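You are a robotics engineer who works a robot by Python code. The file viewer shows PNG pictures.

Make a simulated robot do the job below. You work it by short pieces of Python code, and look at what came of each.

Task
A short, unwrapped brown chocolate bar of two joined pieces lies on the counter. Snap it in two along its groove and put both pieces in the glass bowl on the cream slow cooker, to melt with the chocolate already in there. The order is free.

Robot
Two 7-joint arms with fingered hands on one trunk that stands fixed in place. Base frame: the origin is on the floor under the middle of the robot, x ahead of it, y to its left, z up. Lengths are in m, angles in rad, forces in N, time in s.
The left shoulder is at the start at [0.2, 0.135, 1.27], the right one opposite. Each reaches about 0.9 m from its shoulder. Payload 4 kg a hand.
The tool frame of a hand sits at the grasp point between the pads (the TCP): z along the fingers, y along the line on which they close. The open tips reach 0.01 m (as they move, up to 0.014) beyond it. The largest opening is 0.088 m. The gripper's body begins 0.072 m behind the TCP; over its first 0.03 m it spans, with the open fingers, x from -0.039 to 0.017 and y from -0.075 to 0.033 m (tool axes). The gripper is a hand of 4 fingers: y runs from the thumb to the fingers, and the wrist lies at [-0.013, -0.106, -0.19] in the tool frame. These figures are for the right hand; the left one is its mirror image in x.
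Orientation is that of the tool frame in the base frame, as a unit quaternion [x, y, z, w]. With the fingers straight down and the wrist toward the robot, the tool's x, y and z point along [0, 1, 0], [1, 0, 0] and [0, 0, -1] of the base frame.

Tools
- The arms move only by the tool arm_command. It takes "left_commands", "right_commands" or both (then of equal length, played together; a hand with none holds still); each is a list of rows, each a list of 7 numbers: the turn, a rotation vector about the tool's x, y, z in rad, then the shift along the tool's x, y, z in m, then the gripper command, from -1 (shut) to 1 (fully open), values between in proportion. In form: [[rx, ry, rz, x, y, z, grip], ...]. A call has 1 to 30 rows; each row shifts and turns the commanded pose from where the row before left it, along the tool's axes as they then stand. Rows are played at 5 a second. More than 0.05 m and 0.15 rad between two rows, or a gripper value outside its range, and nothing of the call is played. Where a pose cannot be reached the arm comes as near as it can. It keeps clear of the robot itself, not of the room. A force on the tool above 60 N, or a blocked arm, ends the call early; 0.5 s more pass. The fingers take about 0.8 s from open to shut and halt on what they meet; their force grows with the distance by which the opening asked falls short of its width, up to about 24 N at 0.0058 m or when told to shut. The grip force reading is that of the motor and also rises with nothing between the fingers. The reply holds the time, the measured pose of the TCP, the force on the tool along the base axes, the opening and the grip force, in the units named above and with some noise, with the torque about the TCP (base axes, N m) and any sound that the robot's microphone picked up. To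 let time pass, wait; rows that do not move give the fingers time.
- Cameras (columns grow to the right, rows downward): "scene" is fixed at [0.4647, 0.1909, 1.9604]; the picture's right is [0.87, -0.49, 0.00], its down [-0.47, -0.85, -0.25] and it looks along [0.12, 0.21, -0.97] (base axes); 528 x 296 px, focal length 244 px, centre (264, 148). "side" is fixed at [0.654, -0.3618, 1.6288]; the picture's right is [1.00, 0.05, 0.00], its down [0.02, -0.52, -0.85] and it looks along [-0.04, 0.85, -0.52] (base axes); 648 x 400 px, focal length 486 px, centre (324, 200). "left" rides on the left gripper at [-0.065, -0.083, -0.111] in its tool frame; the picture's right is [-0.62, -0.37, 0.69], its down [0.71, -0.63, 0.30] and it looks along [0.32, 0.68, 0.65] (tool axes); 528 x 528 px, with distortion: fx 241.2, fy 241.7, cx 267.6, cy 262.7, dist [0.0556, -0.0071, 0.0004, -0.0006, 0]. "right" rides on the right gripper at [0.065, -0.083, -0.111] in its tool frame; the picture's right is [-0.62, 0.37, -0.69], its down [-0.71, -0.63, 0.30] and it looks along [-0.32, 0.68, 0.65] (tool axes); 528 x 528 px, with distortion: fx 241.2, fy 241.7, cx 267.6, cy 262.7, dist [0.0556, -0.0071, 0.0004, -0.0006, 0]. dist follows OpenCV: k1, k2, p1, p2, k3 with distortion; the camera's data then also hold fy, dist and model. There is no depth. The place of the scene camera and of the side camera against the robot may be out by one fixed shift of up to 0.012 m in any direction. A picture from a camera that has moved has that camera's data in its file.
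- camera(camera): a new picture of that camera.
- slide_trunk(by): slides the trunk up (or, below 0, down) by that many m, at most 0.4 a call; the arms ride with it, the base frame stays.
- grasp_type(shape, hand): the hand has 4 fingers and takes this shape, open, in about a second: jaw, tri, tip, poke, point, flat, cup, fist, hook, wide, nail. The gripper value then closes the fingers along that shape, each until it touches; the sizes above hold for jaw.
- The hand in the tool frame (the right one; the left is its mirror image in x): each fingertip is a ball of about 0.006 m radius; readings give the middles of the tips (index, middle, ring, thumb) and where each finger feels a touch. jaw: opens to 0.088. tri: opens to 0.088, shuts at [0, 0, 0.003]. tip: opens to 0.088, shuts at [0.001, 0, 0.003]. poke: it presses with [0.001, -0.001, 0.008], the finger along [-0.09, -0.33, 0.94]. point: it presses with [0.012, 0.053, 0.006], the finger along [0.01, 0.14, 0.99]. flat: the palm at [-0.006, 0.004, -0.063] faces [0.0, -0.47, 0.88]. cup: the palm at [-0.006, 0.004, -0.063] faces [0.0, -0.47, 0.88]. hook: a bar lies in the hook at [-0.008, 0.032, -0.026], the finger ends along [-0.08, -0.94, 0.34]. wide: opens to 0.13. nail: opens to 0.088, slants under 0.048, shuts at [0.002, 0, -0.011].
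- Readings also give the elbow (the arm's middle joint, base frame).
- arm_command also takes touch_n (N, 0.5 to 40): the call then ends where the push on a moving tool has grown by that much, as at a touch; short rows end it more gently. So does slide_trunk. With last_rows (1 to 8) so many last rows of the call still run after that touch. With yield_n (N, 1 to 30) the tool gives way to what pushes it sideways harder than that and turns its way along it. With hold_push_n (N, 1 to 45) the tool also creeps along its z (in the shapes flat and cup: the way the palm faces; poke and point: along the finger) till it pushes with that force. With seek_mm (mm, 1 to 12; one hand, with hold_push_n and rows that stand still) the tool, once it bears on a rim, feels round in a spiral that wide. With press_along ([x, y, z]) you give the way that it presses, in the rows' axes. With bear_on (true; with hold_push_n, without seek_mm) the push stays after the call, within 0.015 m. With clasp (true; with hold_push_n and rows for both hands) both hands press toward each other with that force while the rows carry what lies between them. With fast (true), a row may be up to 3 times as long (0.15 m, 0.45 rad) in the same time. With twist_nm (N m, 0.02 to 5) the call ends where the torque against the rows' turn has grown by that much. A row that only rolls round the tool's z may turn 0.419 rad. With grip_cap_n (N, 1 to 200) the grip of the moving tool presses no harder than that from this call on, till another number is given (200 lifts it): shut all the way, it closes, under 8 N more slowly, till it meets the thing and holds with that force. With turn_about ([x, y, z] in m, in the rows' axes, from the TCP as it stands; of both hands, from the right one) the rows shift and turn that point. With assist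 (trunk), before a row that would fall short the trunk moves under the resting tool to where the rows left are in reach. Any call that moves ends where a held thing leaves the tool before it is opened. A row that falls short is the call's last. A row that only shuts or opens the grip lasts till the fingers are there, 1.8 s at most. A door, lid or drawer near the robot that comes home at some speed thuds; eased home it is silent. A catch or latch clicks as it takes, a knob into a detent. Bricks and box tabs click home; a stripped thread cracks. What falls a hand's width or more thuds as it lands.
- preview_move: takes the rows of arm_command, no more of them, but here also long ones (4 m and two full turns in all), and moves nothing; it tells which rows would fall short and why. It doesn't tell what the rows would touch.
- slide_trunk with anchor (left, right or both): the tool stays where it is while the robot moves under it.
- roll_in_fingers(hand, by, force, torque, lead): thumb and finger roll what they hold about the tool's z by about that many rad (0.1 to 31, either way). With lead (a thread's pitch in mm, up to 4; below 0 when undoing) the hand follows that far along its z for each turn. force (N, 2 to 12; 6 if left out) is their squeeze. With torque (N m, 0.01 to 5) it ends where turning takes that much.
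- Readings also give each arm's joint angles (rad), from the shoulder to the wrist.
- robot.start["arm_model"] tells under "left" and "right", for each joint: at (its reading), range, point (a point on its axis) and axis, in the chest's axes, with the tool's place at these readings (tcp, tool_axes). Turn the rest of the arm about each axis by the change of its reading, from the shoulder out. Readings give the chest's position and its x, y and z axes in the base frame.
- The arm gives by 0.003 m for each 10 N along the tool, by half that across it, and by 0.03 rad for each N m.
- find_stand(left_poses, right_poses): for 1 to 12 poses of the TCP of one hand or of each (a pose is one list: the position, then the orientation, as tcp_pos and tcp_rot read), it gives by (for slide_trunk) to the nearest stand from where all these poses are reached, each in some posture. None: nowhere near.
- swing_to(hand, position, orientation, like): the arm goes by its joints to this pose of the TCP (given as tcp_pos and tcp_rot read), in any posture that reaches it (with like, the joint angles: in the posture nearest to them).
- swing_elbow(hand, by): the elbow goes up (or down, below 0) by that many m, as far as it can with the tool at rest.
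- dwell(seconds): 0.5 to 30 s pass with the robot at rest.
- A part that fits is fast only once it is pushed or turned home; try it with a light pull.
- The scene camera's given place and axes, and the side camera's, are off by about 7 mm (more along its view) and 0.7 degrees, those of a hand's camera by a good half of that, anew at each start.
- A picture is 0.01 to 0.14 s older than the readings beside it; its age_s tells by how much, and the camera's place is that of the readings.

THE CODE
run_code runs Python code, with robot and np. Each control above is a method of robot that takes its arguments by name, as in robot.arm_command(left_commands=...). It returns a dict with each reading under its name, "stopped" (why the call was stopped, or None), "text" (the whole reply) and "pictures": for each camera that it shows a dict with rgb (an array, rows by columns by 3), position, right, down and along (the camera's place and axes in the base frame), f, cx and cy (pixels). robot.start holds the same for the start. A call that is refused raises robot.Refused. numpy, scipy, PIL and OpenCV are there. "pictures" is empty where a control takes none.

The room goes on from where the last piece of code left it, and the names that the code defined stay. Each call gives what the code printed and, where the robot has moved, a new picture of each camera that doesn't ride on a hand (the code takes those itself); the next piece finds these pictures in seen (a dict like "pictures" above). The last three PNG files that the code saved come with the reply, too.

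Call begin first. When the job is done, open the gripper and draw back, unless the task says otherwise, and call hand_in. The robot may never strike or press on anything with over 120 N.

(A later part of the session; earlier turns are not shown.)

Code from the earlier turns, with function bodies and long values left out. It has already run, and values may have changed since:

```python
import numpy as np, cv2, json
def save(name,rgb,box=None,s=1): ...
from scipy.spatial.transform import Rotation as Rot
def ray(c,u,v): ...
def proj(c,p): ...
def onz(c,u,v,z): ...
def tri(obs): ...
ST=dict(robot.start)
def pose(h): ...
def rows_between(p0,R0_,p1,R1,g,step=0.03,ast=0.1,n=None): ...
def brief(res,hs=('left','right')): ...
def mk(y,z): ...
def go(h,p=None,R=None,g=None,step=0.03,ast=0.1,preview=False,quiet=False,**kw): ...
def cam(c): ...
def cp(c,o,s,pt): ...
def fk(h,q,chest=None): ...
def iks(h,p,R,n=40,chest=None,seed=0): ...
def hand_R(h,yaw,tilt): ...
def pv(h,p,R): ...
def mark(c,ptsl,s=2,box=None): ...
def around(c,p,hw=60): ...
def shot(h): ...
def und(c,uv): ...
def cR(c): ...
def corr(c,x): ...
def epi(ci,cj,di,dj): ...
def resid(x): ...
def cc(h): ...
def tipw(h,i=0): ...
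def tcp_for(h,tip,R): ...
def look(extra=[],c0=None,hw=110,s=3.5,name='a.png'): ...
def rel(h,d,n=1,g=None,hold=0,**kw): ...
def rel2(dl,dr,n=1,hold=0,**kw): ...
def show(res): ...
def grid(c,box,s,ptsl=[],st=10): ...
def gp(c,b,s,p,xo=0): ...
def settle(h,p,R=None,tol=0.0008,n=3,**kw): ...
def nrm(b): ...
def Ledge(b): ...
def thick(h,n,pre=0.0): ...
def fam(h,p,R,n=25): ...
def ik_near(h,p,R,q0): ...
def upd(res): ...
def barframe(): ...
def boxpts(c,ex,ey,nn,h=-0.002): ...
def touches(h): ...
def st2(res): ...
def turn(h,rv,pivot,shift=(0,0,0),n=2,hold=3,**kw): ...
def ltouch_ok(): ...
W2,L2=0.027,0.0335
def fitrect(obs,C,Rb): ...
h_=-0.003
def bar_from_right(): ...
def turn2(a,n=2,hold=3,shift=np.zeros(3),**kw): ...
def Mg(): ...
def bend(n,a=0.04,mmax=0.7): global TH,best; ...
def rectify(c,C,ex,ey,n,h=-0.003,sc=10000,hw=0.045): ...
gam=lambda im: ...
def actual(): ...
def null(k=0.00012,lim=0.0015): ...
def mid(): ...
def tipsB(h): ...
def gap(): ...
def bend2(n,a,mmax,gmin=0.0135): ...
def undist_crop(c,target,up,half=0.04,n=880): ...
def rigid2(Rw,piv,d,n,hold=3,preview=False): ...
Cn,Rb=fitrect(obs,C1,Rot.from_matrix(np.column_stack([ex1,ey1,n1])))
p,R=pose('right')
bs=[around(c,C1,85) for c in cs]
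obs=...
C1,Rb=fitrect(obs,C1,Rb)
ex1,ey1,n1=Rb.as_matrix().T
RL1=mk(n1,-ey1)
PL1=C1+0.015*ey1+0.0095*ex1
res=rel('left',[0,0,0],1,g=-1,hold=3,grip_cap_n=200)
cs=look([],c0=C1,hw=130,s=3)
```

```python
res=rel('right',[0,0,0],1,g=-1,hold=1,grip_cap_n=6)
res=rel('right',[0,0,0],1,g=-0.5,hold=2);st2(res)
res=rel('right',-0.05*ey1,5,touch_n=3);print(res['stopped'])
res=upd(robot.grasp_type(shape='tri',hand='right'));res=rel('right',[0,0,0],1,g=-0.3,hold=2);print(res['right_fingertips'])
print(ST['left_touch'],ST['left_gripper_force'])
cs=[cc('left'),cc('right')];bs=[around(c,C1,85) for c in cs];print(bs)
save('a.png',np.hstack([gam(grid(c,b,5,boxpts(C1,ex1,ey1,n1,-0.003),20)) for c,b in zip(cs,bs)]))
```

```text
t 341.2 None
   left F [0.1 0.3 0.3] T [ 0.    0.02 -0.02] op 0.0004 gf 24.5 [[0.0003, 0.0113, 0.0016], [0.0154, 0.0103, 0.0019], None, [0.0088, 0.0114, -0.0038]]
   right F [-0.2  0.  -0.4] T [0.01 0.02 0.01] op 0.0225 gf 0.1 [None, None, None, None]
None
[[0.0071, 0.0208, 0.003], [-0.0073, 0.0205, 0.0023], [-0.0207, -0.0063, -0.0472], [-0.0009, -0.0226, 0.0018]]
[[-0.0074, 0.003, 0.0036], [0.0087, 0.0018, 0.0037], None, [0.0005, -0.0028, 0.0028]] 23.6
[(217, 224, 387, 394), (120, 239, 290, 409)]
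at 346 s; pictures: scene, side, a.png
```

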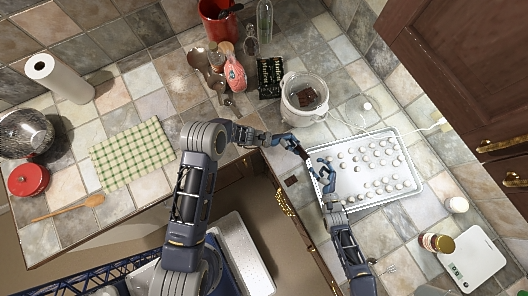

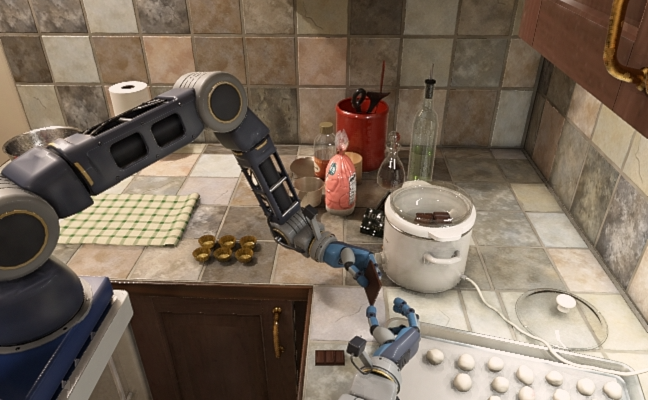

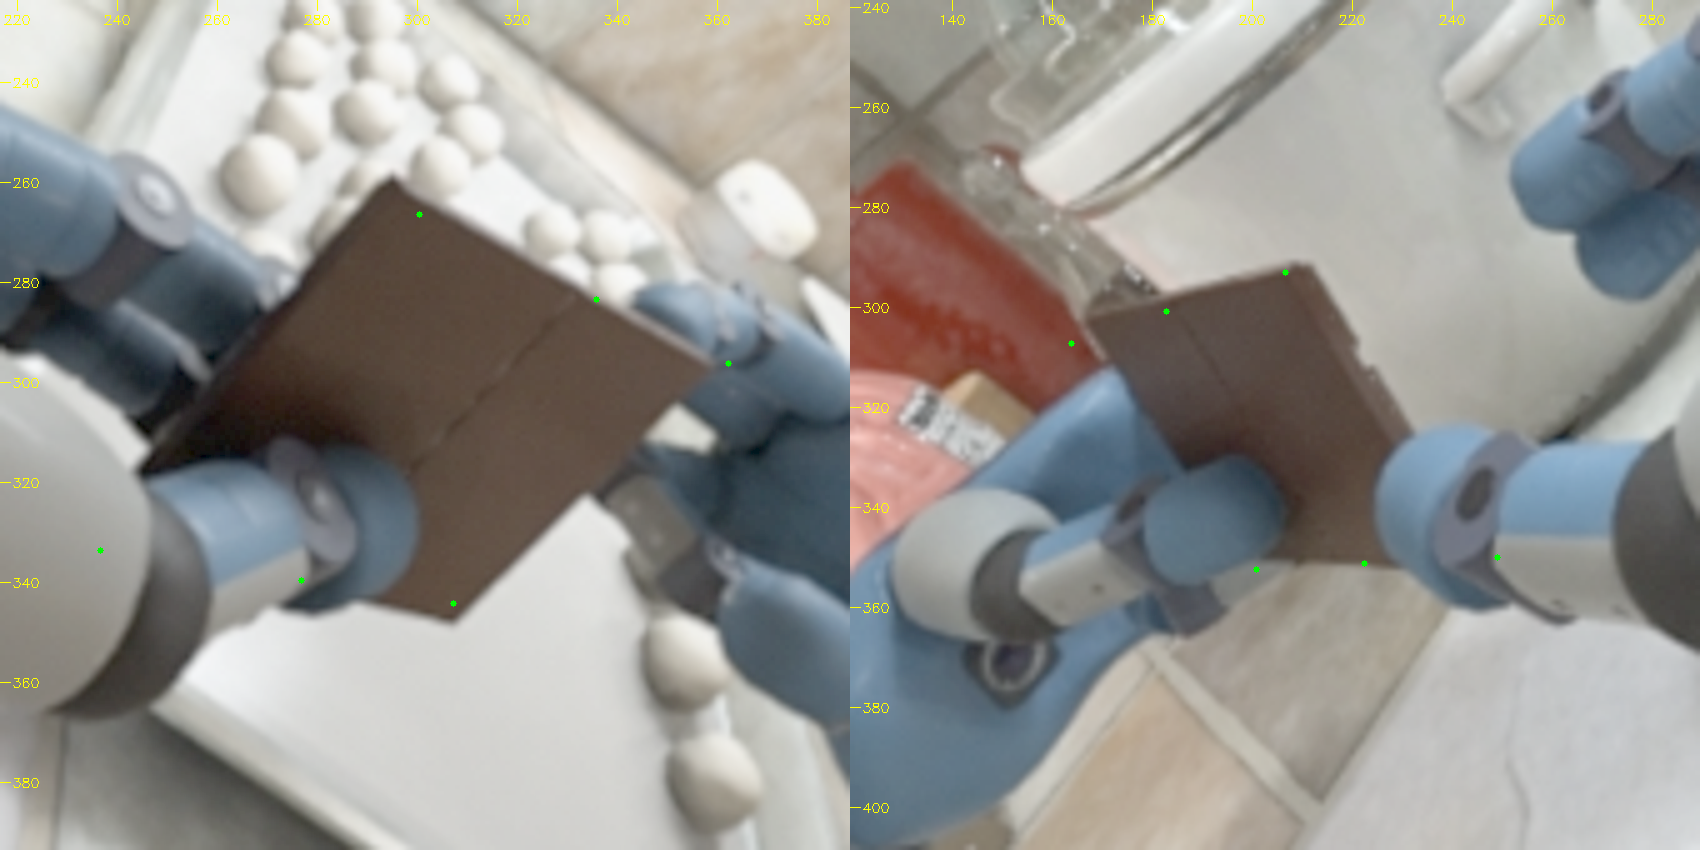

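```python
obs=[([-W2,L2,h_],gp(cs[0],bs[0],5,(394,180))),([-W2,-L2,h_],gp(cs[0],bs[0],5,(713,368))),([W2,-L2,h_],gp(cs[0],bs[0],5,(455,624))),([-W2,0,h_],gp(cs[0],bs[0],5,(578,290))),
([-W2,L2,h_],gp(cs[1],bs[1],5,(1086,320),850)),([-W2,-L2,h_],gp(cs[1],bs[1],5,(1294,270),850)),([-W2,0,h_],gp(cs[1],bs[1],5,(1175,300),850))]
C1,Rb=fitrect(obs,C1,Rb);ex1,ey1,n1=Rb.as_matrix().T;print(C1,ex1,ey1,n1,touches('left'))
print((Rb.inv()*pose('left')[1]).as_matrix().round(2),Rb.inv().apply(pose('left')[0]-C1))
RR1=mk(n1,ey1);PR1=C1-0.0145*ey1-0.011*ex1
go('right',PR1-0.04*ey1,RR1,g=-0.3,step=0.01,ast=0.05);print(settle('right',PR1-0.04*ey1,RR1))
res=rel('right',0.04*ey1,10,touch_n=2.5);print(res['stopped'],res.get('right_touch'))
print(settle('right',PR1,RR1,touch_n=3))
res=rel('right',[0,0,0],1,g=-0.7,hold=2,grip_cap_n=8);st2(res)
res=rel('right',[0,0,0],1,g=-1,hold=3,grip_cap_n=8);st2(res)
res=rel('right',[0,0,0],1,g=-1,hold=3,grip_cap_n=200);st2(res)
OFFC=C1-mid()
cs=look([],c0=C1,hw=130,s=3);
```

```text
res [ 0.7  0.1  0.6 -1.2 -0.6  0.4  0.2 -1.2  0.7  1.1 -0.5  1.   0.8  0.6]
[0.7032 0.3112 1.038 ] [-0.2498 -0.0025 -0.9683] [-0.2227  0.9733  0.0549] [ 0.9423  0.2294 -0.2437] [[0.0009, 0.0089, 0.0012], [0.017, 0.0083, 0.0012], None, [0.0092, 0.0091, -0.0041]]
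[[ 1.   -0.07 -0.03]
 [-0.02  0.06 -1.  ]
 [ 0.08  1.    0.06]] [ 0.0085  0.0121 -0.0015]
t=348.0 stopped=None
  right p=[0.7191, 0.2596, 1.0473] q=[-0.49, -0.482, -0.379, 0.619] F=[0.9, 0.2, 0.1] T=[-0.03, 0.0, -0.01] open=0.0312 gf=0.0
[-0.0004  0.0003  0.0008]
None None
[ 0.0022 -0.0012  0.0011]
t 356.9 None
   left F [ 0.1 -0.1  0.3] T [ 0.    0.   -0.01] op 0.0 gf 24.3 [[0.0008, 0.0094, 0.0005], [0.0161, 0.0108, 0.0001], None, [0.0068, 0.0105, -0.0055]]
   right F [-0.3  0.2 -0.4] T [ 0.05  0.02 -0.01] op 0.0113 gf 2.6 [[-0.0197, -0.0143, 0.0042], None, None, [-0.012, -0.0143, -0.0013]]
t 357.9 None
   left F [-0.2  0.3  0.7] T [-0.01  0.01 -0.03] op 0.0 gf 23.9 [[0.0003, 0.0095, 0.001], [0.0151, 0.0095, 0.0003], None, [0.0077, 0.0096, -0.0061]]
   right F [ 0.5 -0.1 -0.9] T [-0.02  0.02 -0.01] op 0.0088 gf 7.8 [[-0.0203, -0.0145, 0.0049], [-0.0063, -0.015, 0.005], None, [-0.013, -0.0137, -0.002]]
t 358.8 None
   left F [-0.3  0.1  1. ] T [-0.06 -0.03  0.01] op 0.0 gf 24.2 [[0.0012, 0.0101, 0.0007], [0.0138, 0.0102, 0.0014], None, [0.0076, 0.0103, -0.0056]]
   right F [-0.2 -0.1 -1.2] T [-0.05  0.03 -0.01] op 0.0038 gf 23.6 [[-0.0224, -0.0139, 0.0043], [-0.0027, -0.0146, 0.0039], None, [-0.0135, -0.015, -0.0023]]
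at 359 s; pictures: scene, side, a.png
```

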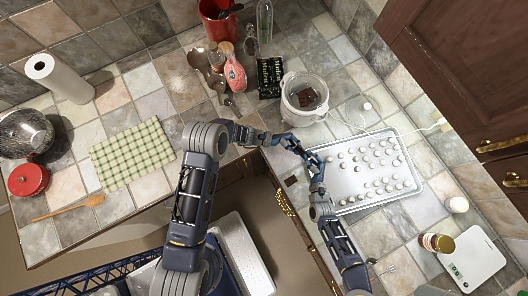

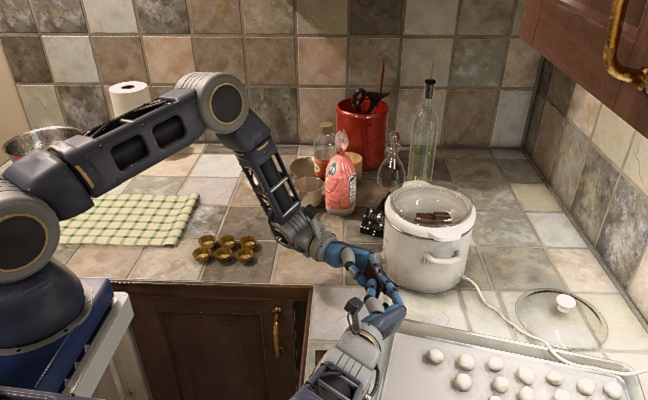

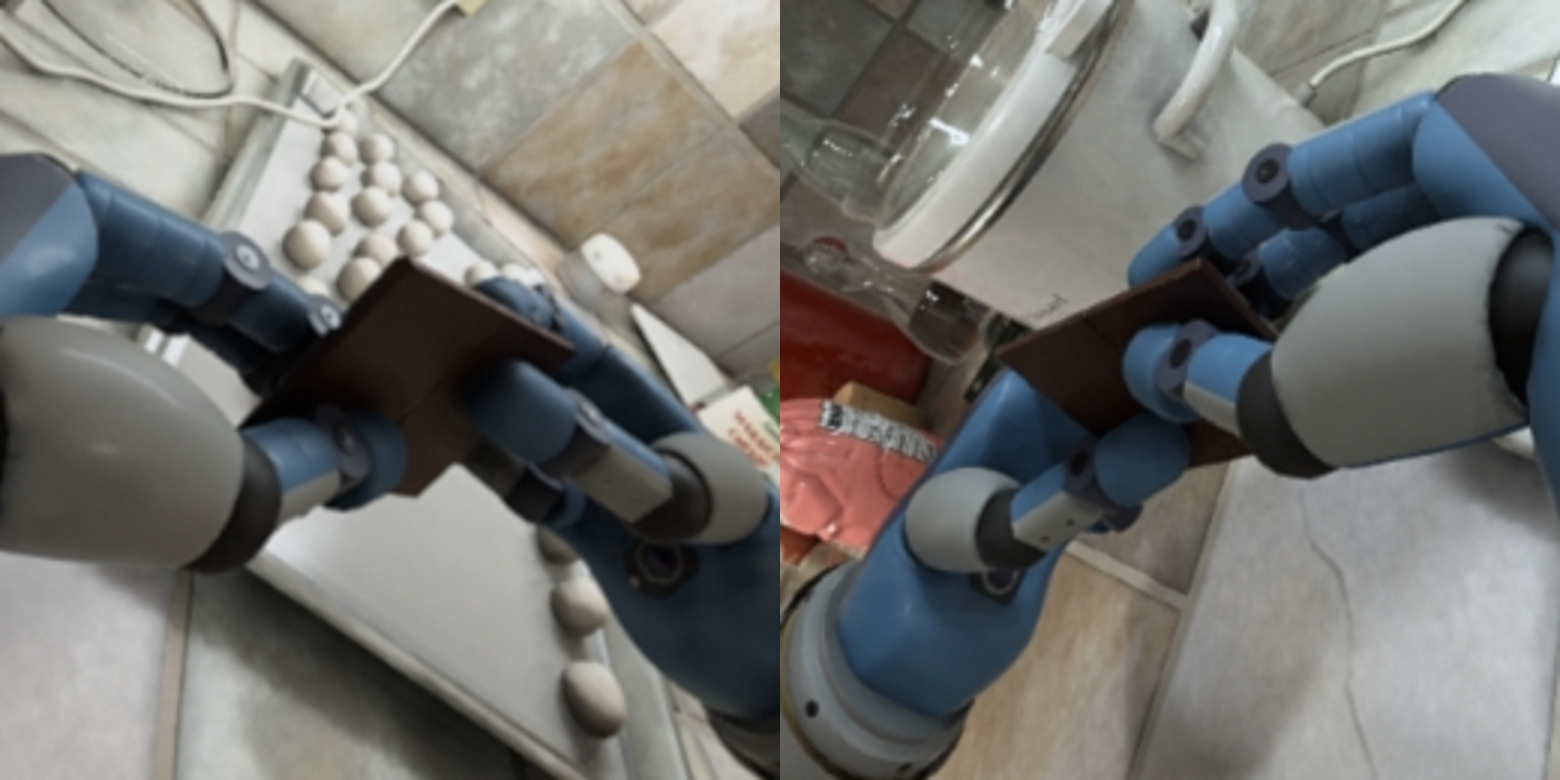

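```python
res=rel('right',[0,0,0],1,g=-0.6,hold=2,grip_cap_n=8)
res=rel('right',0.0035*ey1+0.002*ex1-0.001*n1,2,hold=2)
res=rel('right',[0,0,0],1,g=-1,hold=3,grip_cap_n=8);st2(res)
res=rel('right',[0,0,0],1,g=-1,hold=3,grip_cap_n=200);st2(res)
OFFC=C1-mid();print(actual(),[Rb.inv().apply(pose(h)[0]-C1) for h in('left','right')])
def bend3(n,a,mmax,comp=0.0,gmin=0.017,quiet=False):
    best=0
    for i in range(n):
        F=(np.array(ST['right_mean force'])-np.array(ST['left_mean force']))/2+comp*ey1
        res=turn2(a,shift=np.clip(F*0.0001,-0.0007,0.0007));m=abs(Mg().mean());print('act',np.round(actual(),2),'M',Mg().round(2),'gap',round(gap(),4),end=' ')
        if quiet: print()
        else: st2(res)
        if res['stopped'] or any('sound' in k for k in res) or (a>0 and m<best-0.25): print(res['text']);return False
        best=max(best,m)
        if (a>0 and m>mmax) or gap()<gmin: break
    return True
bend3(5,0.06,0.5,quiet=True)
bend3(7,0.04,0.8,comp=4)
for h in('left','right'): print(h,ST[h+'_joint angles'],fk(h,ST[h+'_joint angles'])[2][[3,5]])
cs=[cc('left'),cc('right')]
save('a.png',np.hstack([gam(rectify(c,C1,ex1,ey1,n1)) for c in cs]))
```

```text
t 362.8 None
   left F [-0.2  0.   0.3] T [-0.01  0.01 -0.02] op 0.0 gf 23.9 [[0.0003, 0.0097, 0.0008], [0.0191, 0.0095, 0.0013], None, [0.0092, 0.0099, -0.0053]]
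   right F [ 0.1  0.1 -0.5] T [-0.03 -0.05 -0.03] op 0.0004 gf 8.1 [[-0.0165, -0.0096, 0.0019], [-0.0017, -0.01, 0.0019], None, [-0.0096, -0.0099, -0.0042]]
t 363.8 None
   left F [-0.4 -0.4  1.1] T [-0.05  0.01 -0.  ] op 0.0 gf 24.3 [[0.0012, 0.0093, 0.0013], [0.0174, 0.0088, 0.0016], None, [0.0089, 0.0097, -0.005]]
   right F [ 0.3  0.4 -1.4] T [-0.01  0.05  0.03] op 0.0 gf 24.3 [[-0.0172, -0.0092, 0.0009], [-0.0011, -0.009, 0.0015], None, [-0.0099, -0.0099, -0.0046]]
[0.04978416477669989, 0.0031647487609851492] [array([ 0.0089,  0.0122, -0.0015]), array([-0.0102, -0.0125, -0.0011])]
act [0.11 0.06] M [0.05 0.03] gap 0.0194 
act [0.17 0.12] M [ 0.05 -0.02] gap 0.0201 
act [0.23 0.17] M [0.04 0.02] gap 0.0225 
act [0.29 0.24] M [0.09 0.07] gap 0.0231 
act [0.34 0.3 ] M [0.09 0.05] gap 0.0256 
act [0.39 0.34] M [0.15 0.12] gap 0.0231 t 371.1 None
   left F [-0.6 -0.7  0.5] T [ 0.14 -0.    0.06] op 0.0006 gf 24.3 [[0.0034, 0.0112, 0.0029], [0.0155, 0.0109, 0.0038], None, [0.0094, 0.0088, -0.0014]]
   right F [ 0.6  0.4 -0.3] T [-0.13  0.01 -0.02] op 0.0 gf 24.0 [[-0.0171, -0.0105, -0.0011], [-0.0036, -0.0092, 0.0018], None, [-0.0091, -0.0072, -0.0054]]
act [0.43 0.37] M [0.25 0.21] gap 0.0235 t 372.5 None
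   left F [0.1 1.4 0.9] T [ 0.24  0.05 -0.03] op 0.0001 gf 23.9 [[-0.0005, 0.011, 0.0009], [0.0165, 0.0102, 0.0026], None, [0.0096, 0.0074, -0.0032]]
   right F [ 0.4 -1.7 -0.5] T [-0.21  0.03 -0.04] op 0.0 gf 23.6 [[-0.0174, -0.0113, -0.0015], [-0.0028, -0.0119, 0.0006], None, [-0.01, -0.0084, -0.0057]]
act [0.46 0.41] M [0.37 0.37] gap 0.0225 t 373.6 None
   left F [0.1 2.3 1.1] T [ 0.36  0.05 -0.02] op 0.0002 gf 23.8 [[-0.0016, 0.0324, -0.0003], [0.0159, 0.0101, 0.005], None, [0.0087, 0.0069, -0.0023]]
   right F [-0.3 -2.3 -1.2] T [-0.37 -0.02 -0.04] op 0.0 gf 23.8 [[-0.018, -0.0338, 0.0013], [-0.0032, -0.0109, 0.002], None, [-0.0092, -0.0071, -0.0044]]
act [0.5  0.44] M [0.5 0.5] gap 0.0223 t 374.7 None
   left F [1.6 3.3 1.8] T [0.47 0.03 0.02] op 0.001 gf 24.1 [[0.0003, 0.0321, 0.0009], [0.0151, 0.0115, 0.0034], None, [0.0097, 0.0064, -0.0038]]
   right F [-0.9 -3.5 -1.7] T [-0.5   0.02 -0.04] op 0.0001 gf 23.7 [[-0.0179, -0.0332, 0.0002], [-0.0027, -0.011, 0.0019], None, [-0.0103, -0.0047, -0.0048]]
act [0.53 0.48] M [0.59 0.63] gap 0.0215 t 375.9 None
   left F [0.8 3.9 1.3] T [ 0.57  0.01 -0.01] op 0.0012 gf 23.9 [[0.0017, 0.0328, 0.0012], [0.017, 0.0111, 0.0033], None, [0.0101, 0.0057, -0.0041]]
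   right F [-0.3 -4.1 -1.1] T [-0.62  0.   -0.06] op 0.0002 gf 23.3 [[-0.0179, -0.0345, -0.0025], [-0.0015, -0.0119, -0.0002], None, [-0.0091, -0.0058, -0.0074]]
act [0.57 0.52] M [0.69 0.79] gap 0.0217 t 377.0 None
   left F [0.4 3.8 1.4] T [0.66 0.01 0.03] op 0.0015 gf 23.8 [[0.0009, 0.0323, 0.0001], [0.0178, 0.0119, 0.0051], None, [0.0105, 0.0051, -0.003]]
   right F [-0.5 -4.4 -1.1] T [-0.78 -0.01 -0.09] op 0.0002 gf 23.8 [[-0.0179, -0.0343, -0.0022], [-0.0019, -0.0133, 0.0005], None, [-0.0085, -0.0063, -0.0065]]
act [0.61 0.56] M [0.81 0.77] gap 0.025 t 378.3 None
   left F [0.2 5.1 2.4] T [ 0.77  0.03 -0.  ] op 0.0019 gf 23.4 [[-0.0001, 0.0343, -0.0011], [0.0183, 0.0139, 0.0048], None, [0.0103, 0.0074, -0.0033]]
   right F [ 0.4 -5.2 -2.3] T [-0.77 -0.04 -0.11] op 0.0001 gf 23.8 [[-0.018, -0.0356, -0.0044], [-0.003, -0.0143, 0.0005], None, [-0.008, -0.0074, -0.0072]]
left [0.967, 1.199, 0.3, 2.023, 2.274, 1.203, -1.824] [[0.4079 0.4178 1.3683]
 [0.4856 0.3721 1.0595]]
right [-0.052, 1.442, 0.848, 1.784, -0.124, -1.14, 0.853] [[ 0.5596 -0.0864  1.2923]
 [ 0.5433  0.1532  1.0783]]
at 378 s; pictures: scene, side, a.png
```

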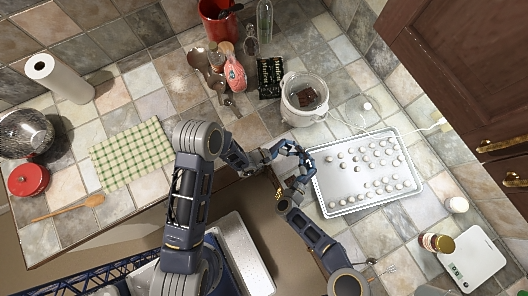

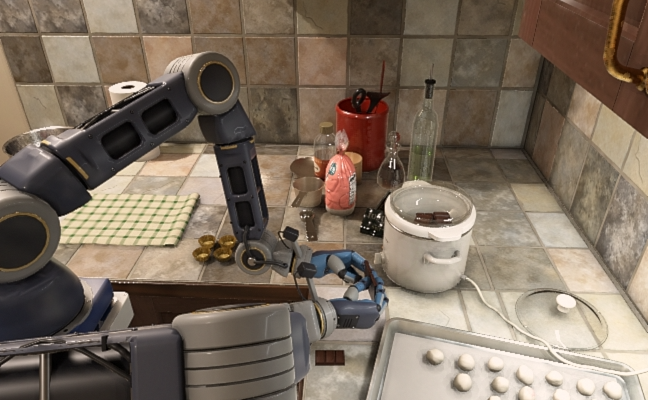

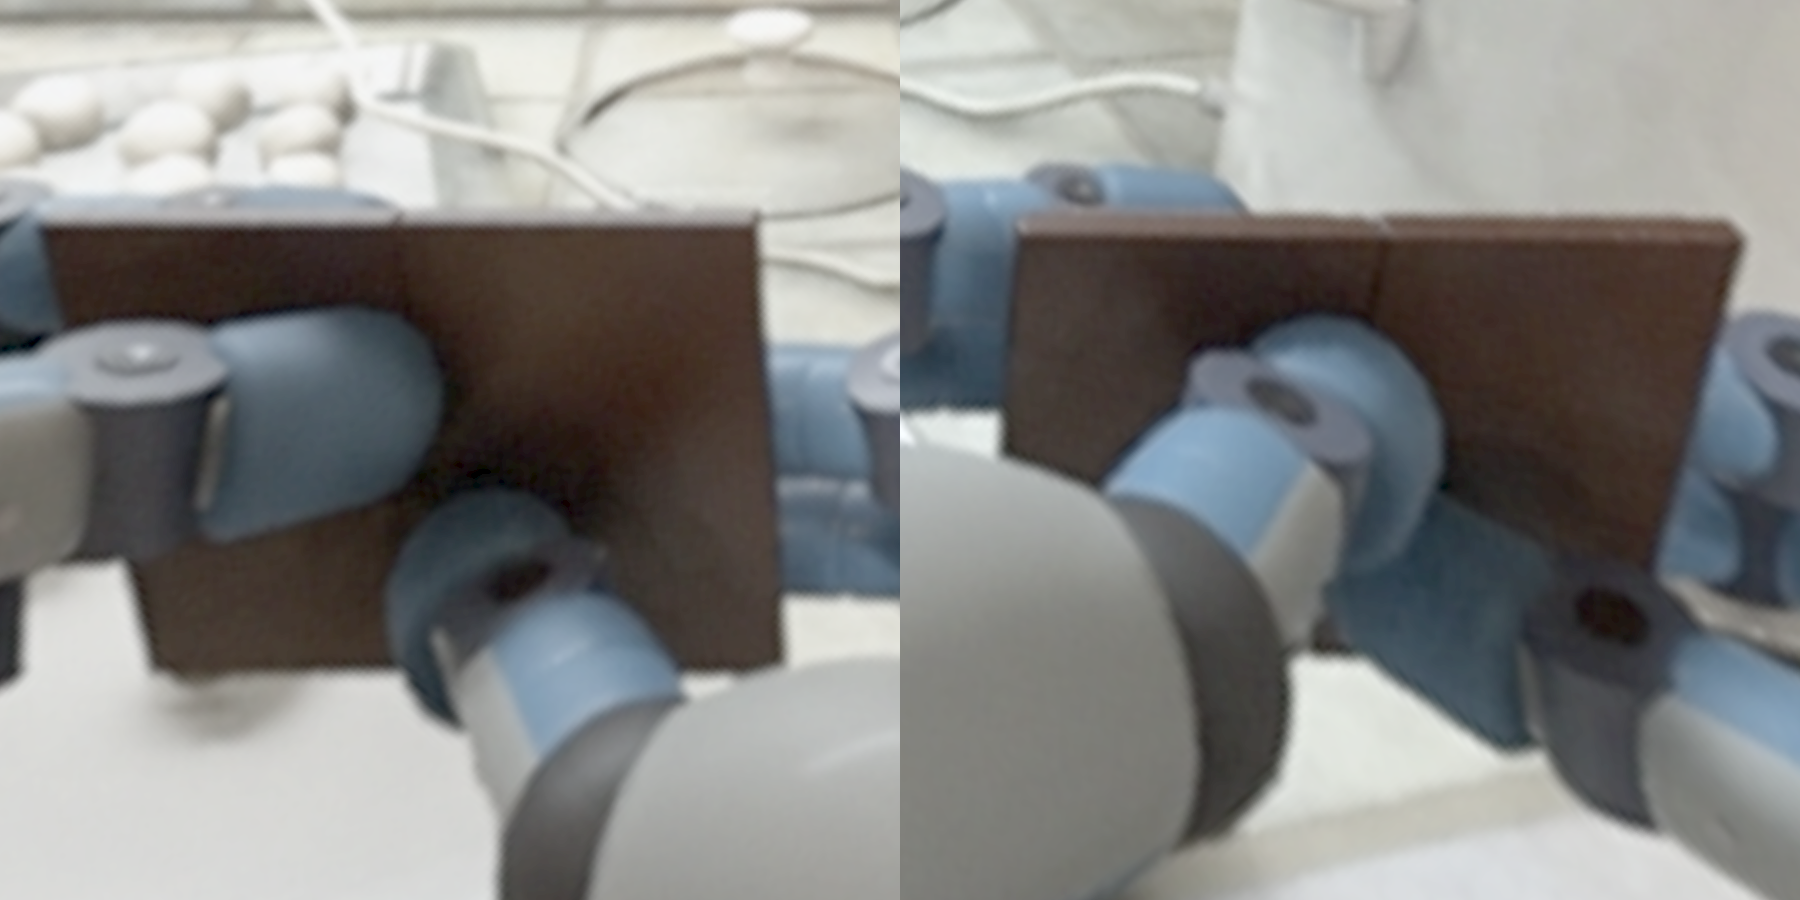

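```python
d=np.array([0,0,-0.04]);res=rel2(d,d,6,3);C1=C1+d;st2(res)
bend3(10,0.03,1.7,comp=6)
for h in('left','right'): print(h,ST[h+'_joint angles'],fk(h,ST[h+'_joint angles'])[2][[3,5]],tipsB(h))
cs=[cc('left'),cc('right')]
save('a.png',np.hstack([gam(rectify(c,C1,ex1,ey1,n1)) for c in cs]))
save('c.png',cam('scene')['rgb'],(215,120,335,230),8)
```

```text
t 380.2 None
   left F [-0.2  5.5  2.2] T [0.75 0.04 0.01] op 0.002 gf 23.8 [[0.0002, 0.0337, 0.0002], [0.0174, 0.0137, 0.0057], None, [0.0096, 0.0065, -0.0027]]
   right F [-1.2 -5.  -2.3] T [-0.8  -0.02 -0.11] op 0.0004 gf 23.4 [[-0.0173, -0.0334, -0.0041], [-0.0015, -0.0132, 0.0013], None, [-0.0084, -0.0048, -0.0066]]
act [0.63 0.58] M [0.9 0.9] gap 0.0238 t 381.3 None
   left F [-0.3  5.   2.3] T [0.87 0.07 0.01] op 0.002 gf 24.2 [[0.0002, 0.0338, -0.0008], [0.0167, 0.0136, 0.0057], None, [0.0097, 0.0078, -0.0025]]
   right F [-1.1 -5.  -2.1] T [-0.9   0.02 -0.11] op 0.0005 gf 24.4 [[-0.0191, -0.0335, -0.0047], [-0.0018, -0.0129, -0.0002], None, [-0.0092, -0.006, -0.0073]]
act [0.66 0.62] M [1.05 1.01] gap 0.0239 t 382.4 None
   left F [-0.5  5.8  1.8] T [1.01 0.06 0.01] op 0.0021 gf 24.5 [[0.0002, 0.0346, -0.0001], [0.0175, 0.0144, 0.0052], None, [0.01, 0.0064, -0.0026]]
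   right F [-1.3 -6.5 -2.6] T [-1.01  0.01 -0.1 ] op 0.001 gf 24.4 [[-0.0184, -0.0343, -0.0043], [-0.0025, -0.0136, 0.0011], None, [-0.0094, -0.0045, -0.006]]
act [0.69 0.64] M [1.11 1.16] gap 0.0236 t 383.6 None
   left F [0.1 5.7 1. ] T [ 1.09 -0.02  0.06] op 0.0025 gf 24.2 [[0.0023, 0.0342, 0.0012], [0.018, 0.0144, 0.0061], None, [0.0107, 0.007, -0.0031]]
   right F [-0.6 -5.7 -1.1] T [-1.14  0.03 -0.14] op 0.0011 gf 23.8 [[-0.0181, -0.0329, -0.0044], [-0.0016, -0.013, 0.0003], None, [-0.0083, -0.0031, -0.0069]]
act [0.72 0.66] M [1.29 1.25] gap 0.0237 t 384.8 None
   left F [0.3 6.5 0.8] T [ 1.27 -0.02  0.04] op 0.0017 gf 24.8 [[0.0001, 0.0341, 0.0007], [0.0175, 0.0151, 0.0065], None, [0.0092, 0.0053, -0.0031]]
   right F [-1.1 -6.7 -1.2] T [-1.23  0.03 -0.11] op 0.0011 gf 24.4 [[-0.0191, -0.0339, -0.0043], [-0.0024, -0.0139, 0.0005], None, [-0.0103, -0.0028, -0.0063]]
act [0.74 0.69] M [1.47 1.46] gap 0.0213 t 385.8 None
   left F [0.1 7.3 0.2] T [ 1.46 -0.    0.03] op 0.002 gf 24.0 [[0.0004, 0.0313, 0.0001], [0.0171, 0.0132, 0.006], None, [0.0097, 0.0014, -0.0029]]
   right F [-1.  -6.8 -0.7] T [-1.42  0.01 -0.14] op 0.001 gf 23.7 [[-0.0183, -0.0338, -0.0049], [-0.0016, -0.0148, -0.0002], None, [-0.009, -0.002, -0.0087]]
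act [0.76 0.72] M [1.64 1.7 ] gap 0.0212 t 386.9 None
   left F [0.2 8.7 0.8] T [1.62 0.04 0.02] op 0.0022 gf 23.6 [[-0.0006, 0.0328, 0.0011], [0.0167, 0.0136, 0.0064], None, [0.0092, 0.0003, -0.0023]]
   right F [-2.  -8.5 -1.2] T [-1.66 -0.02 -0.1 ] op 0.0006 gf 23.7 [[-0.017, -0.0349, -0.0063], [-0.0012, -0.0148, -0.0012], None, [-0.009, -0.0011, -0.0093]]
act [0.79 0.74] M [1.79 1.79] gap 0.0227 t 388.2 None
   left F [0.2 8.5 1.2] T [ 1.75 -0.03  0.15] op 0.0028 gf 23.7 [[0.0033, 0.0339, -0.0011], [0.0187, 0.0163, 0.0049], None, [0.0106, 0.0015, -0.0038]]
   right F [-1.7 -8.6 -1. ] T [-1.73  0.02 -0.25] op 0.0005 gf 24.2 [[-0.0166, -0.0343, -0.0055], [-0.0028, -0.0137, -0.0007], None, [-0.0082, 0.0001, -0.0092]]
left [0.935, 1.316, 0.321, 2.035, 2.494, 1.33, -2.009] [[0.4213 0.4158 1.3245]
 [0.478  0.3317 1.0191]] [[ 0.0038  0.0178  0.008 ]
 [ 0.0167  0.015   0.0074]
 [ 0.0335  0.051  -0.0426]
 [ 0.0126  0.0059 -0.0074]]
right [-0.145, 1.531, 0.846, 1.717, 0.021, -1.321, 0.791] [[ 0.5528 -0.0554  1.2574]
 [ 0.5168  0.1827  1.044 ]] [[-0.0158 -0.0155  0.0028]
 [-0.0014 -0.015   0.0011]
 [ 0.011  -0.0501 -0.0472]
 [-0.0071 -0.0042 -0.0122]]
at 388 s; pictures: scene, side, a.png, c.png
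```

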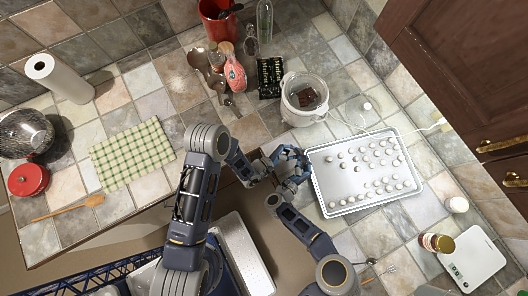

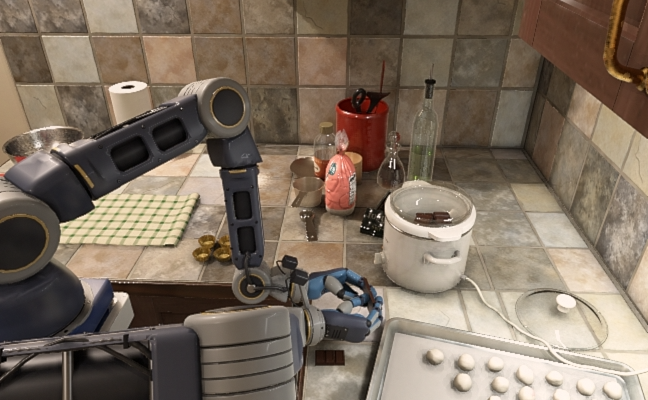

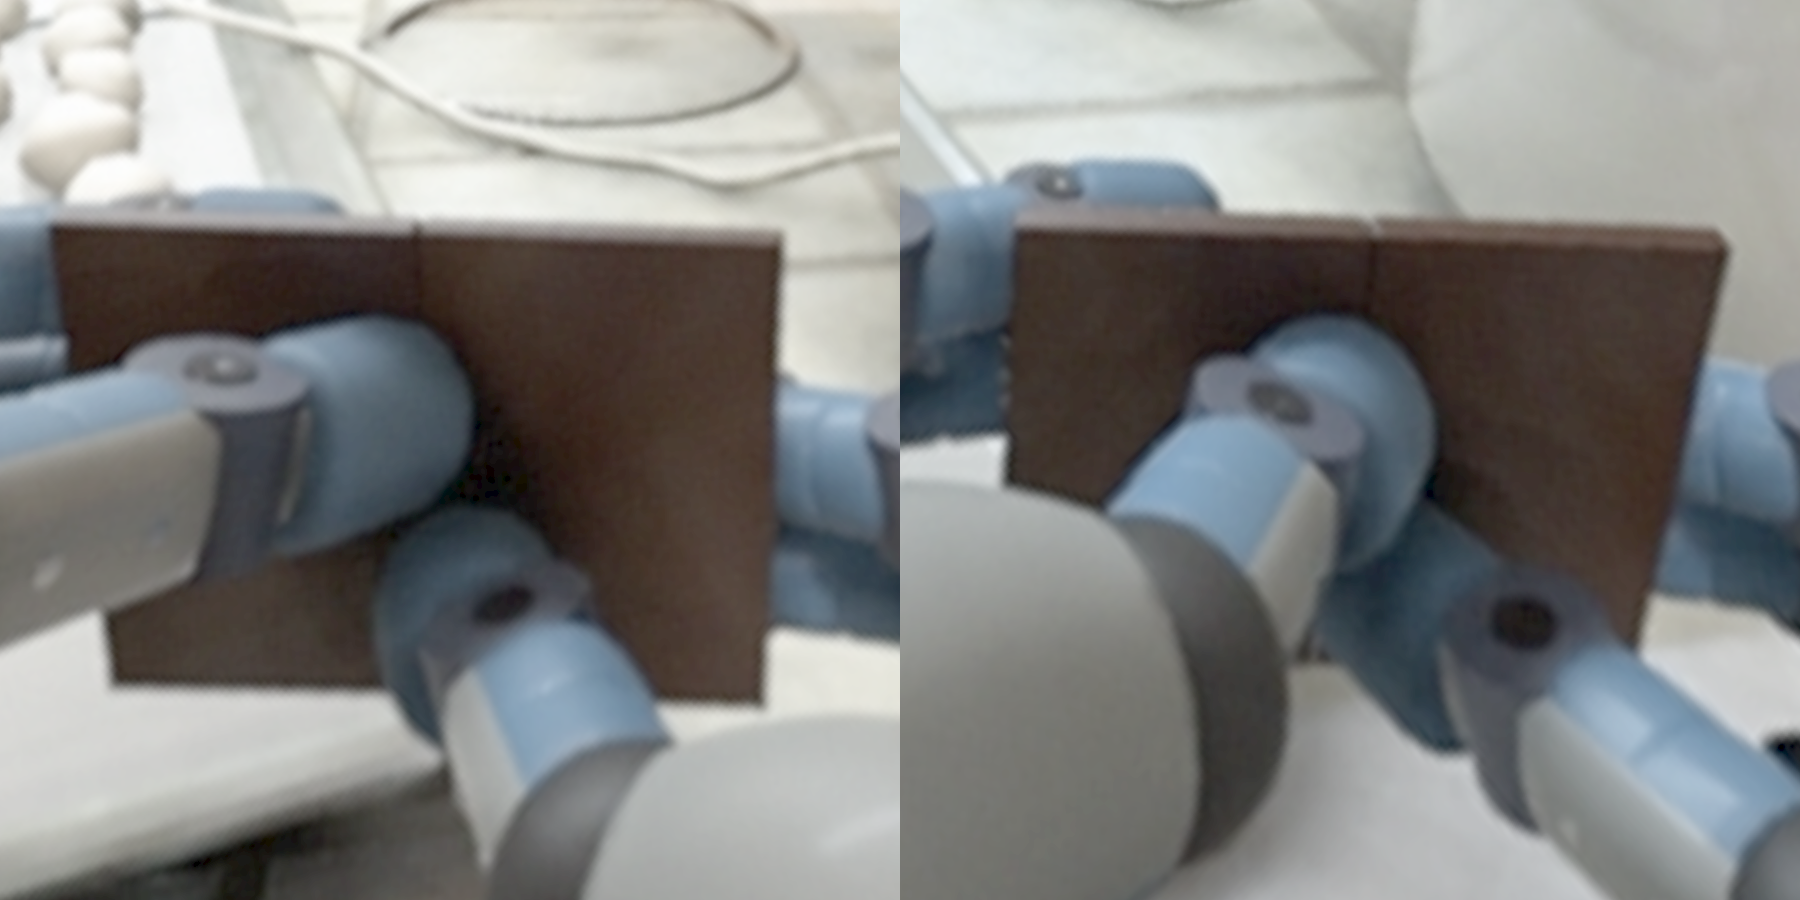

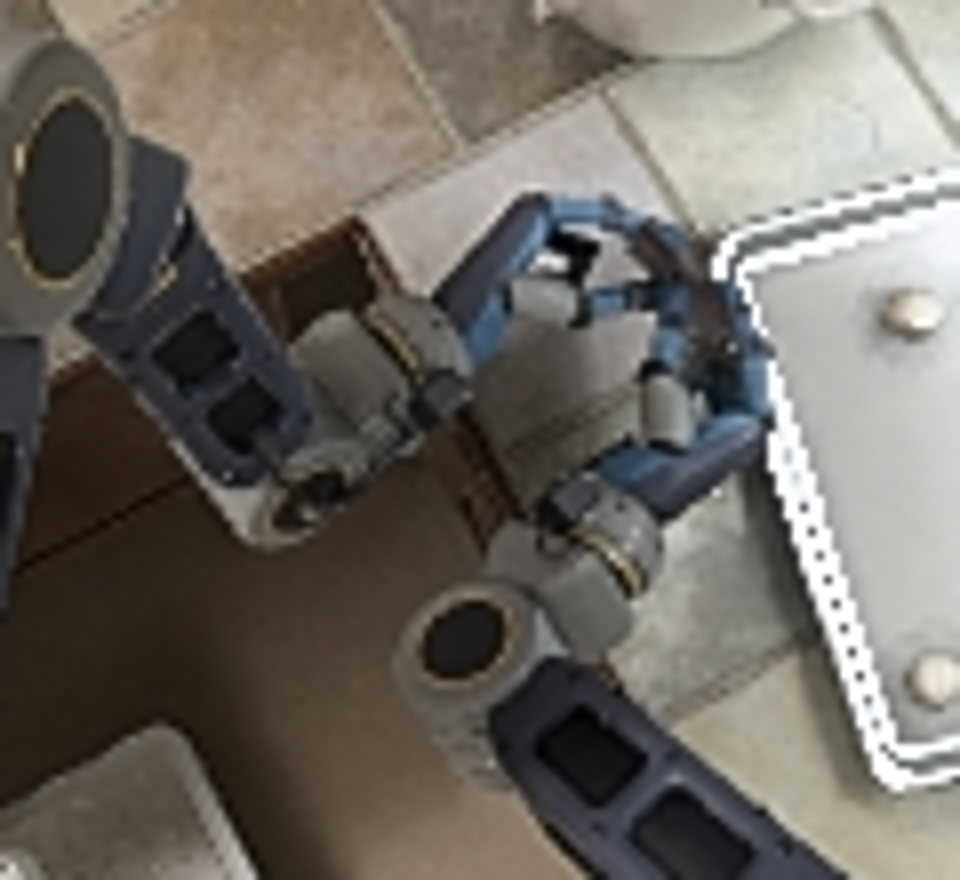

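```python
ok=bend3(9,0.028,2.55,comp=-2)
for h in('left','right'): print(h,ST[h+'_joint angles'],fk(h,ST[h+'_joint angles'])[2][[3,5]],tipsB(h))
cs=[cc('left'),cc('right')]
save('a.png',np.hstack([gam(rectify(c,C1,ex1,ey1,n1)) for c in cs]))
save('c.png',cam('scene')['rgb'],(215,120,335,230),8)
```

```text
act [0.81 0.77] M [1.9  1.93] gap 0.023 t 389.3 None
   left F [ 0.8  8.4 -1. ] T [ 1.89 -0.07  0.15] op 0.0031 gf 23.8 [[0.0035, 0.0338, 0.0004], [0.0179, 0.0161, 0.0049], None, [0.0107, 0.0022, -0.0035]]
   right F [-0.9 -7.9  0.3] T [-1.87  0.04 -0.29] op 0.0004 gf 24.3 [[-0.0168, -0.0334, -0.0048], [-0.0021, -0.0145, -0.001], None, [-0.0081, 0.0004, -0.0095]]
act [0.84 0.79] M [1.97 1.98] gap 0.0238 t 390.4 None
   left F [ 0.1  6.5 -0.3] T [ 1.96 -0.06  0.13] op 0.0031 gf 23.8 [[0.0046, 0.0345, 0.0003], [0.0193, 0.017, 0.0046], None, [0.0113, 0.0007, -0.0034]]
   right F [-0.9 -6.4  0.3] T [-1.94  0.04 -0.29] op 0.0 gf 24.1 [[-0.0171, -0.0335, -0.0046], [-0.0035, -0.016, -0.0011], None, [-0.0103, 0.0016, -0.0083]]
act [0.87 0.82] M [1.96 1.98] gap 0.023 t 391.9 None
   left F [0.2 7.3 0.1] T [ 1.93 -0.03  0.03] op 0.0022 gf 24.4 [[0.0002, 0.0339, -0.0001], [0.0191, 0.0188, 0.0027], None, [0.009, 0.0005, -0.0053]]
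   right F [-0.6 -6.9  0. ] T [-1.92  0.03 -0.16] op 0.0 gf 23.4 [[-0.02, -0.035, -0.0059], [-0.0046, -0.0172, -0.0009], None, [-0.0113, 0.001, -0.0092]]
act [0.89 0.84] M [2.08 2.09] gap 0.0227 t 393.0 None
   left F [0.4 7.2 0. ] T [ 2.05 -0.01  0.06] op 0.0022 gf 23.8 [[0.0011, 0.0337, -0.0005], [0.0167, 0.0319, 0.0037], None, [0.0097, -0.0007, -0.0047]]
   right F [-1.6 -7.  -0.6] T [-2.05 -0.05 -0.16] op 0.0 gf 23.7 [[-0.0188, -0.0344, -0.0047], [-0.0034, -0.0181, -0.0007], None, [-0.0117, 0.0013, -0.008]]
act [0.93 0.88] M [1.82 1.83] gap 0.0242 t 394.1 None
   left F [ 0.8  7.8 -1.1] T [1.81 0.   0.06] op 0.0016 gf 24.0 [[0.0031, 0.0328, 0.0022], [0.0191, 0.0259, 0.0035], None, [0.0127, -0.0009, -0.004]]
   right F [-1.  -7.7  1.1] T [-1.76 -0.05 -0.18] op 0.0 gf 24.3 [[-0.0176, -0.0342, -0.0033], [-0.0012, -0.0184, -0.0004], None, [-0.0106, 0.0031, -0.0063]]
time_s: 394.1
left_tcp_pos: [0.6935, 0.3253, 0.9873]
left_tcp_rot: [0.149, 0.763, -0.141, 0.614]
left_force: [-3.4, 7.2, -0.3]
left_mean force: [-2.95, 7.34, -0.09]
left_ft_torque: [-0.4, 0.01, -1.77]
left_opening: 0.0016
left_gripper_force: 24.0
left_shape: tri
left_fingertips: [[-0.0081, 0.0151, 0.0055], [0.0066, 0.0084, 0.0058], [0.0213, -0.0026, -0.0553], [0.0003, -0.0109, 0.0036]]
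left_touch: [[-0.0085, 0.018, -0.0058], [0.0073, 0.0121, -0.001], -, [-0.0008, -0.0134, 0.0092]]
left_joint angles: [0.923, 1.347, 0.365, 2.073, 2.663, 1.429, -2.117]
left_elbow: [0.4278, 0.4154, 1.3184]
right_tcp_pos: [0.7031, 0.2962, 1.0078]
right_tcp_rot: [0.71, 0.273, 0.546, -0.351]
right_force: [4.1, -7.0, 0.8]
right_mean force: [3.01, -7.28, 0.25]
right_ft_torque: [0.28, -0.09, 1.75]
right_opening: 0.0
right_gripper_force: 24.3
right_shape: tri
right_fingertips: [[0.0078, 0.0124, 0.0053], [-0.0083, 0.0084, 0.005], [-0.0202, -0.0033, -0.0547], [-0.0009, -0.0104, 0.0028]]
right_touch: [[0.0081, 0.0172, -0.0109], [-0.0082, 0.0069, 0.0015], -, [0.0011, -0.0134, 0.0106]]
right_joint angles: [-0.199, 1.555, 0.876, 1.674, 0.147, -1.44, 0.747]
right_elbow: [0.5488, -0.0359, 1.2558]
left joints allow a turn about the tool's z of: [0.0, 0.0]
right joints allow a turn about the tool's z of: [0.175, 0.0]
trunk travel left (down, up): [-0.727, 0.043]
chest position: [0.2022, -0.0007, 1.2713]
chest axes: [[1.0, 0.0, -0.0016], [0.0, 1.0, -0.0006], [0.0016, 0.0006, 1.0]]
stops so far: 1
left [0.923, 1.347, 0.365, 2.073, 2.663, 1.429, -2.117] [[0.4283 0.4123 1.3183]
 [0.4792 0.3031 1.02  ]] [[ 0.0034  0.0238  0.0096]
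 [ 0.0186  0.0189  0.0067]
 [ 0.0353  0.0472 -0.0479]
 [ 0.0137  0.0045 -0.0069]]
right [-0.199, 1.555, 0.876, 1.674, 0.147, -1.44, 0.747] [[ 0.5491 -0.0368  1.254 ]
 [ 0.5074  0.207   1.0482]] [[-0.0172 -0.0202  0.0061]
 [-0.0011 -0.0173  0.0032]
 [ 0.0105 -0.0463 -0.0503]
 [-0.0086 -0.0042 -0.0104]]
at 394 s; pictures: scene, side, a.png, c.png
```

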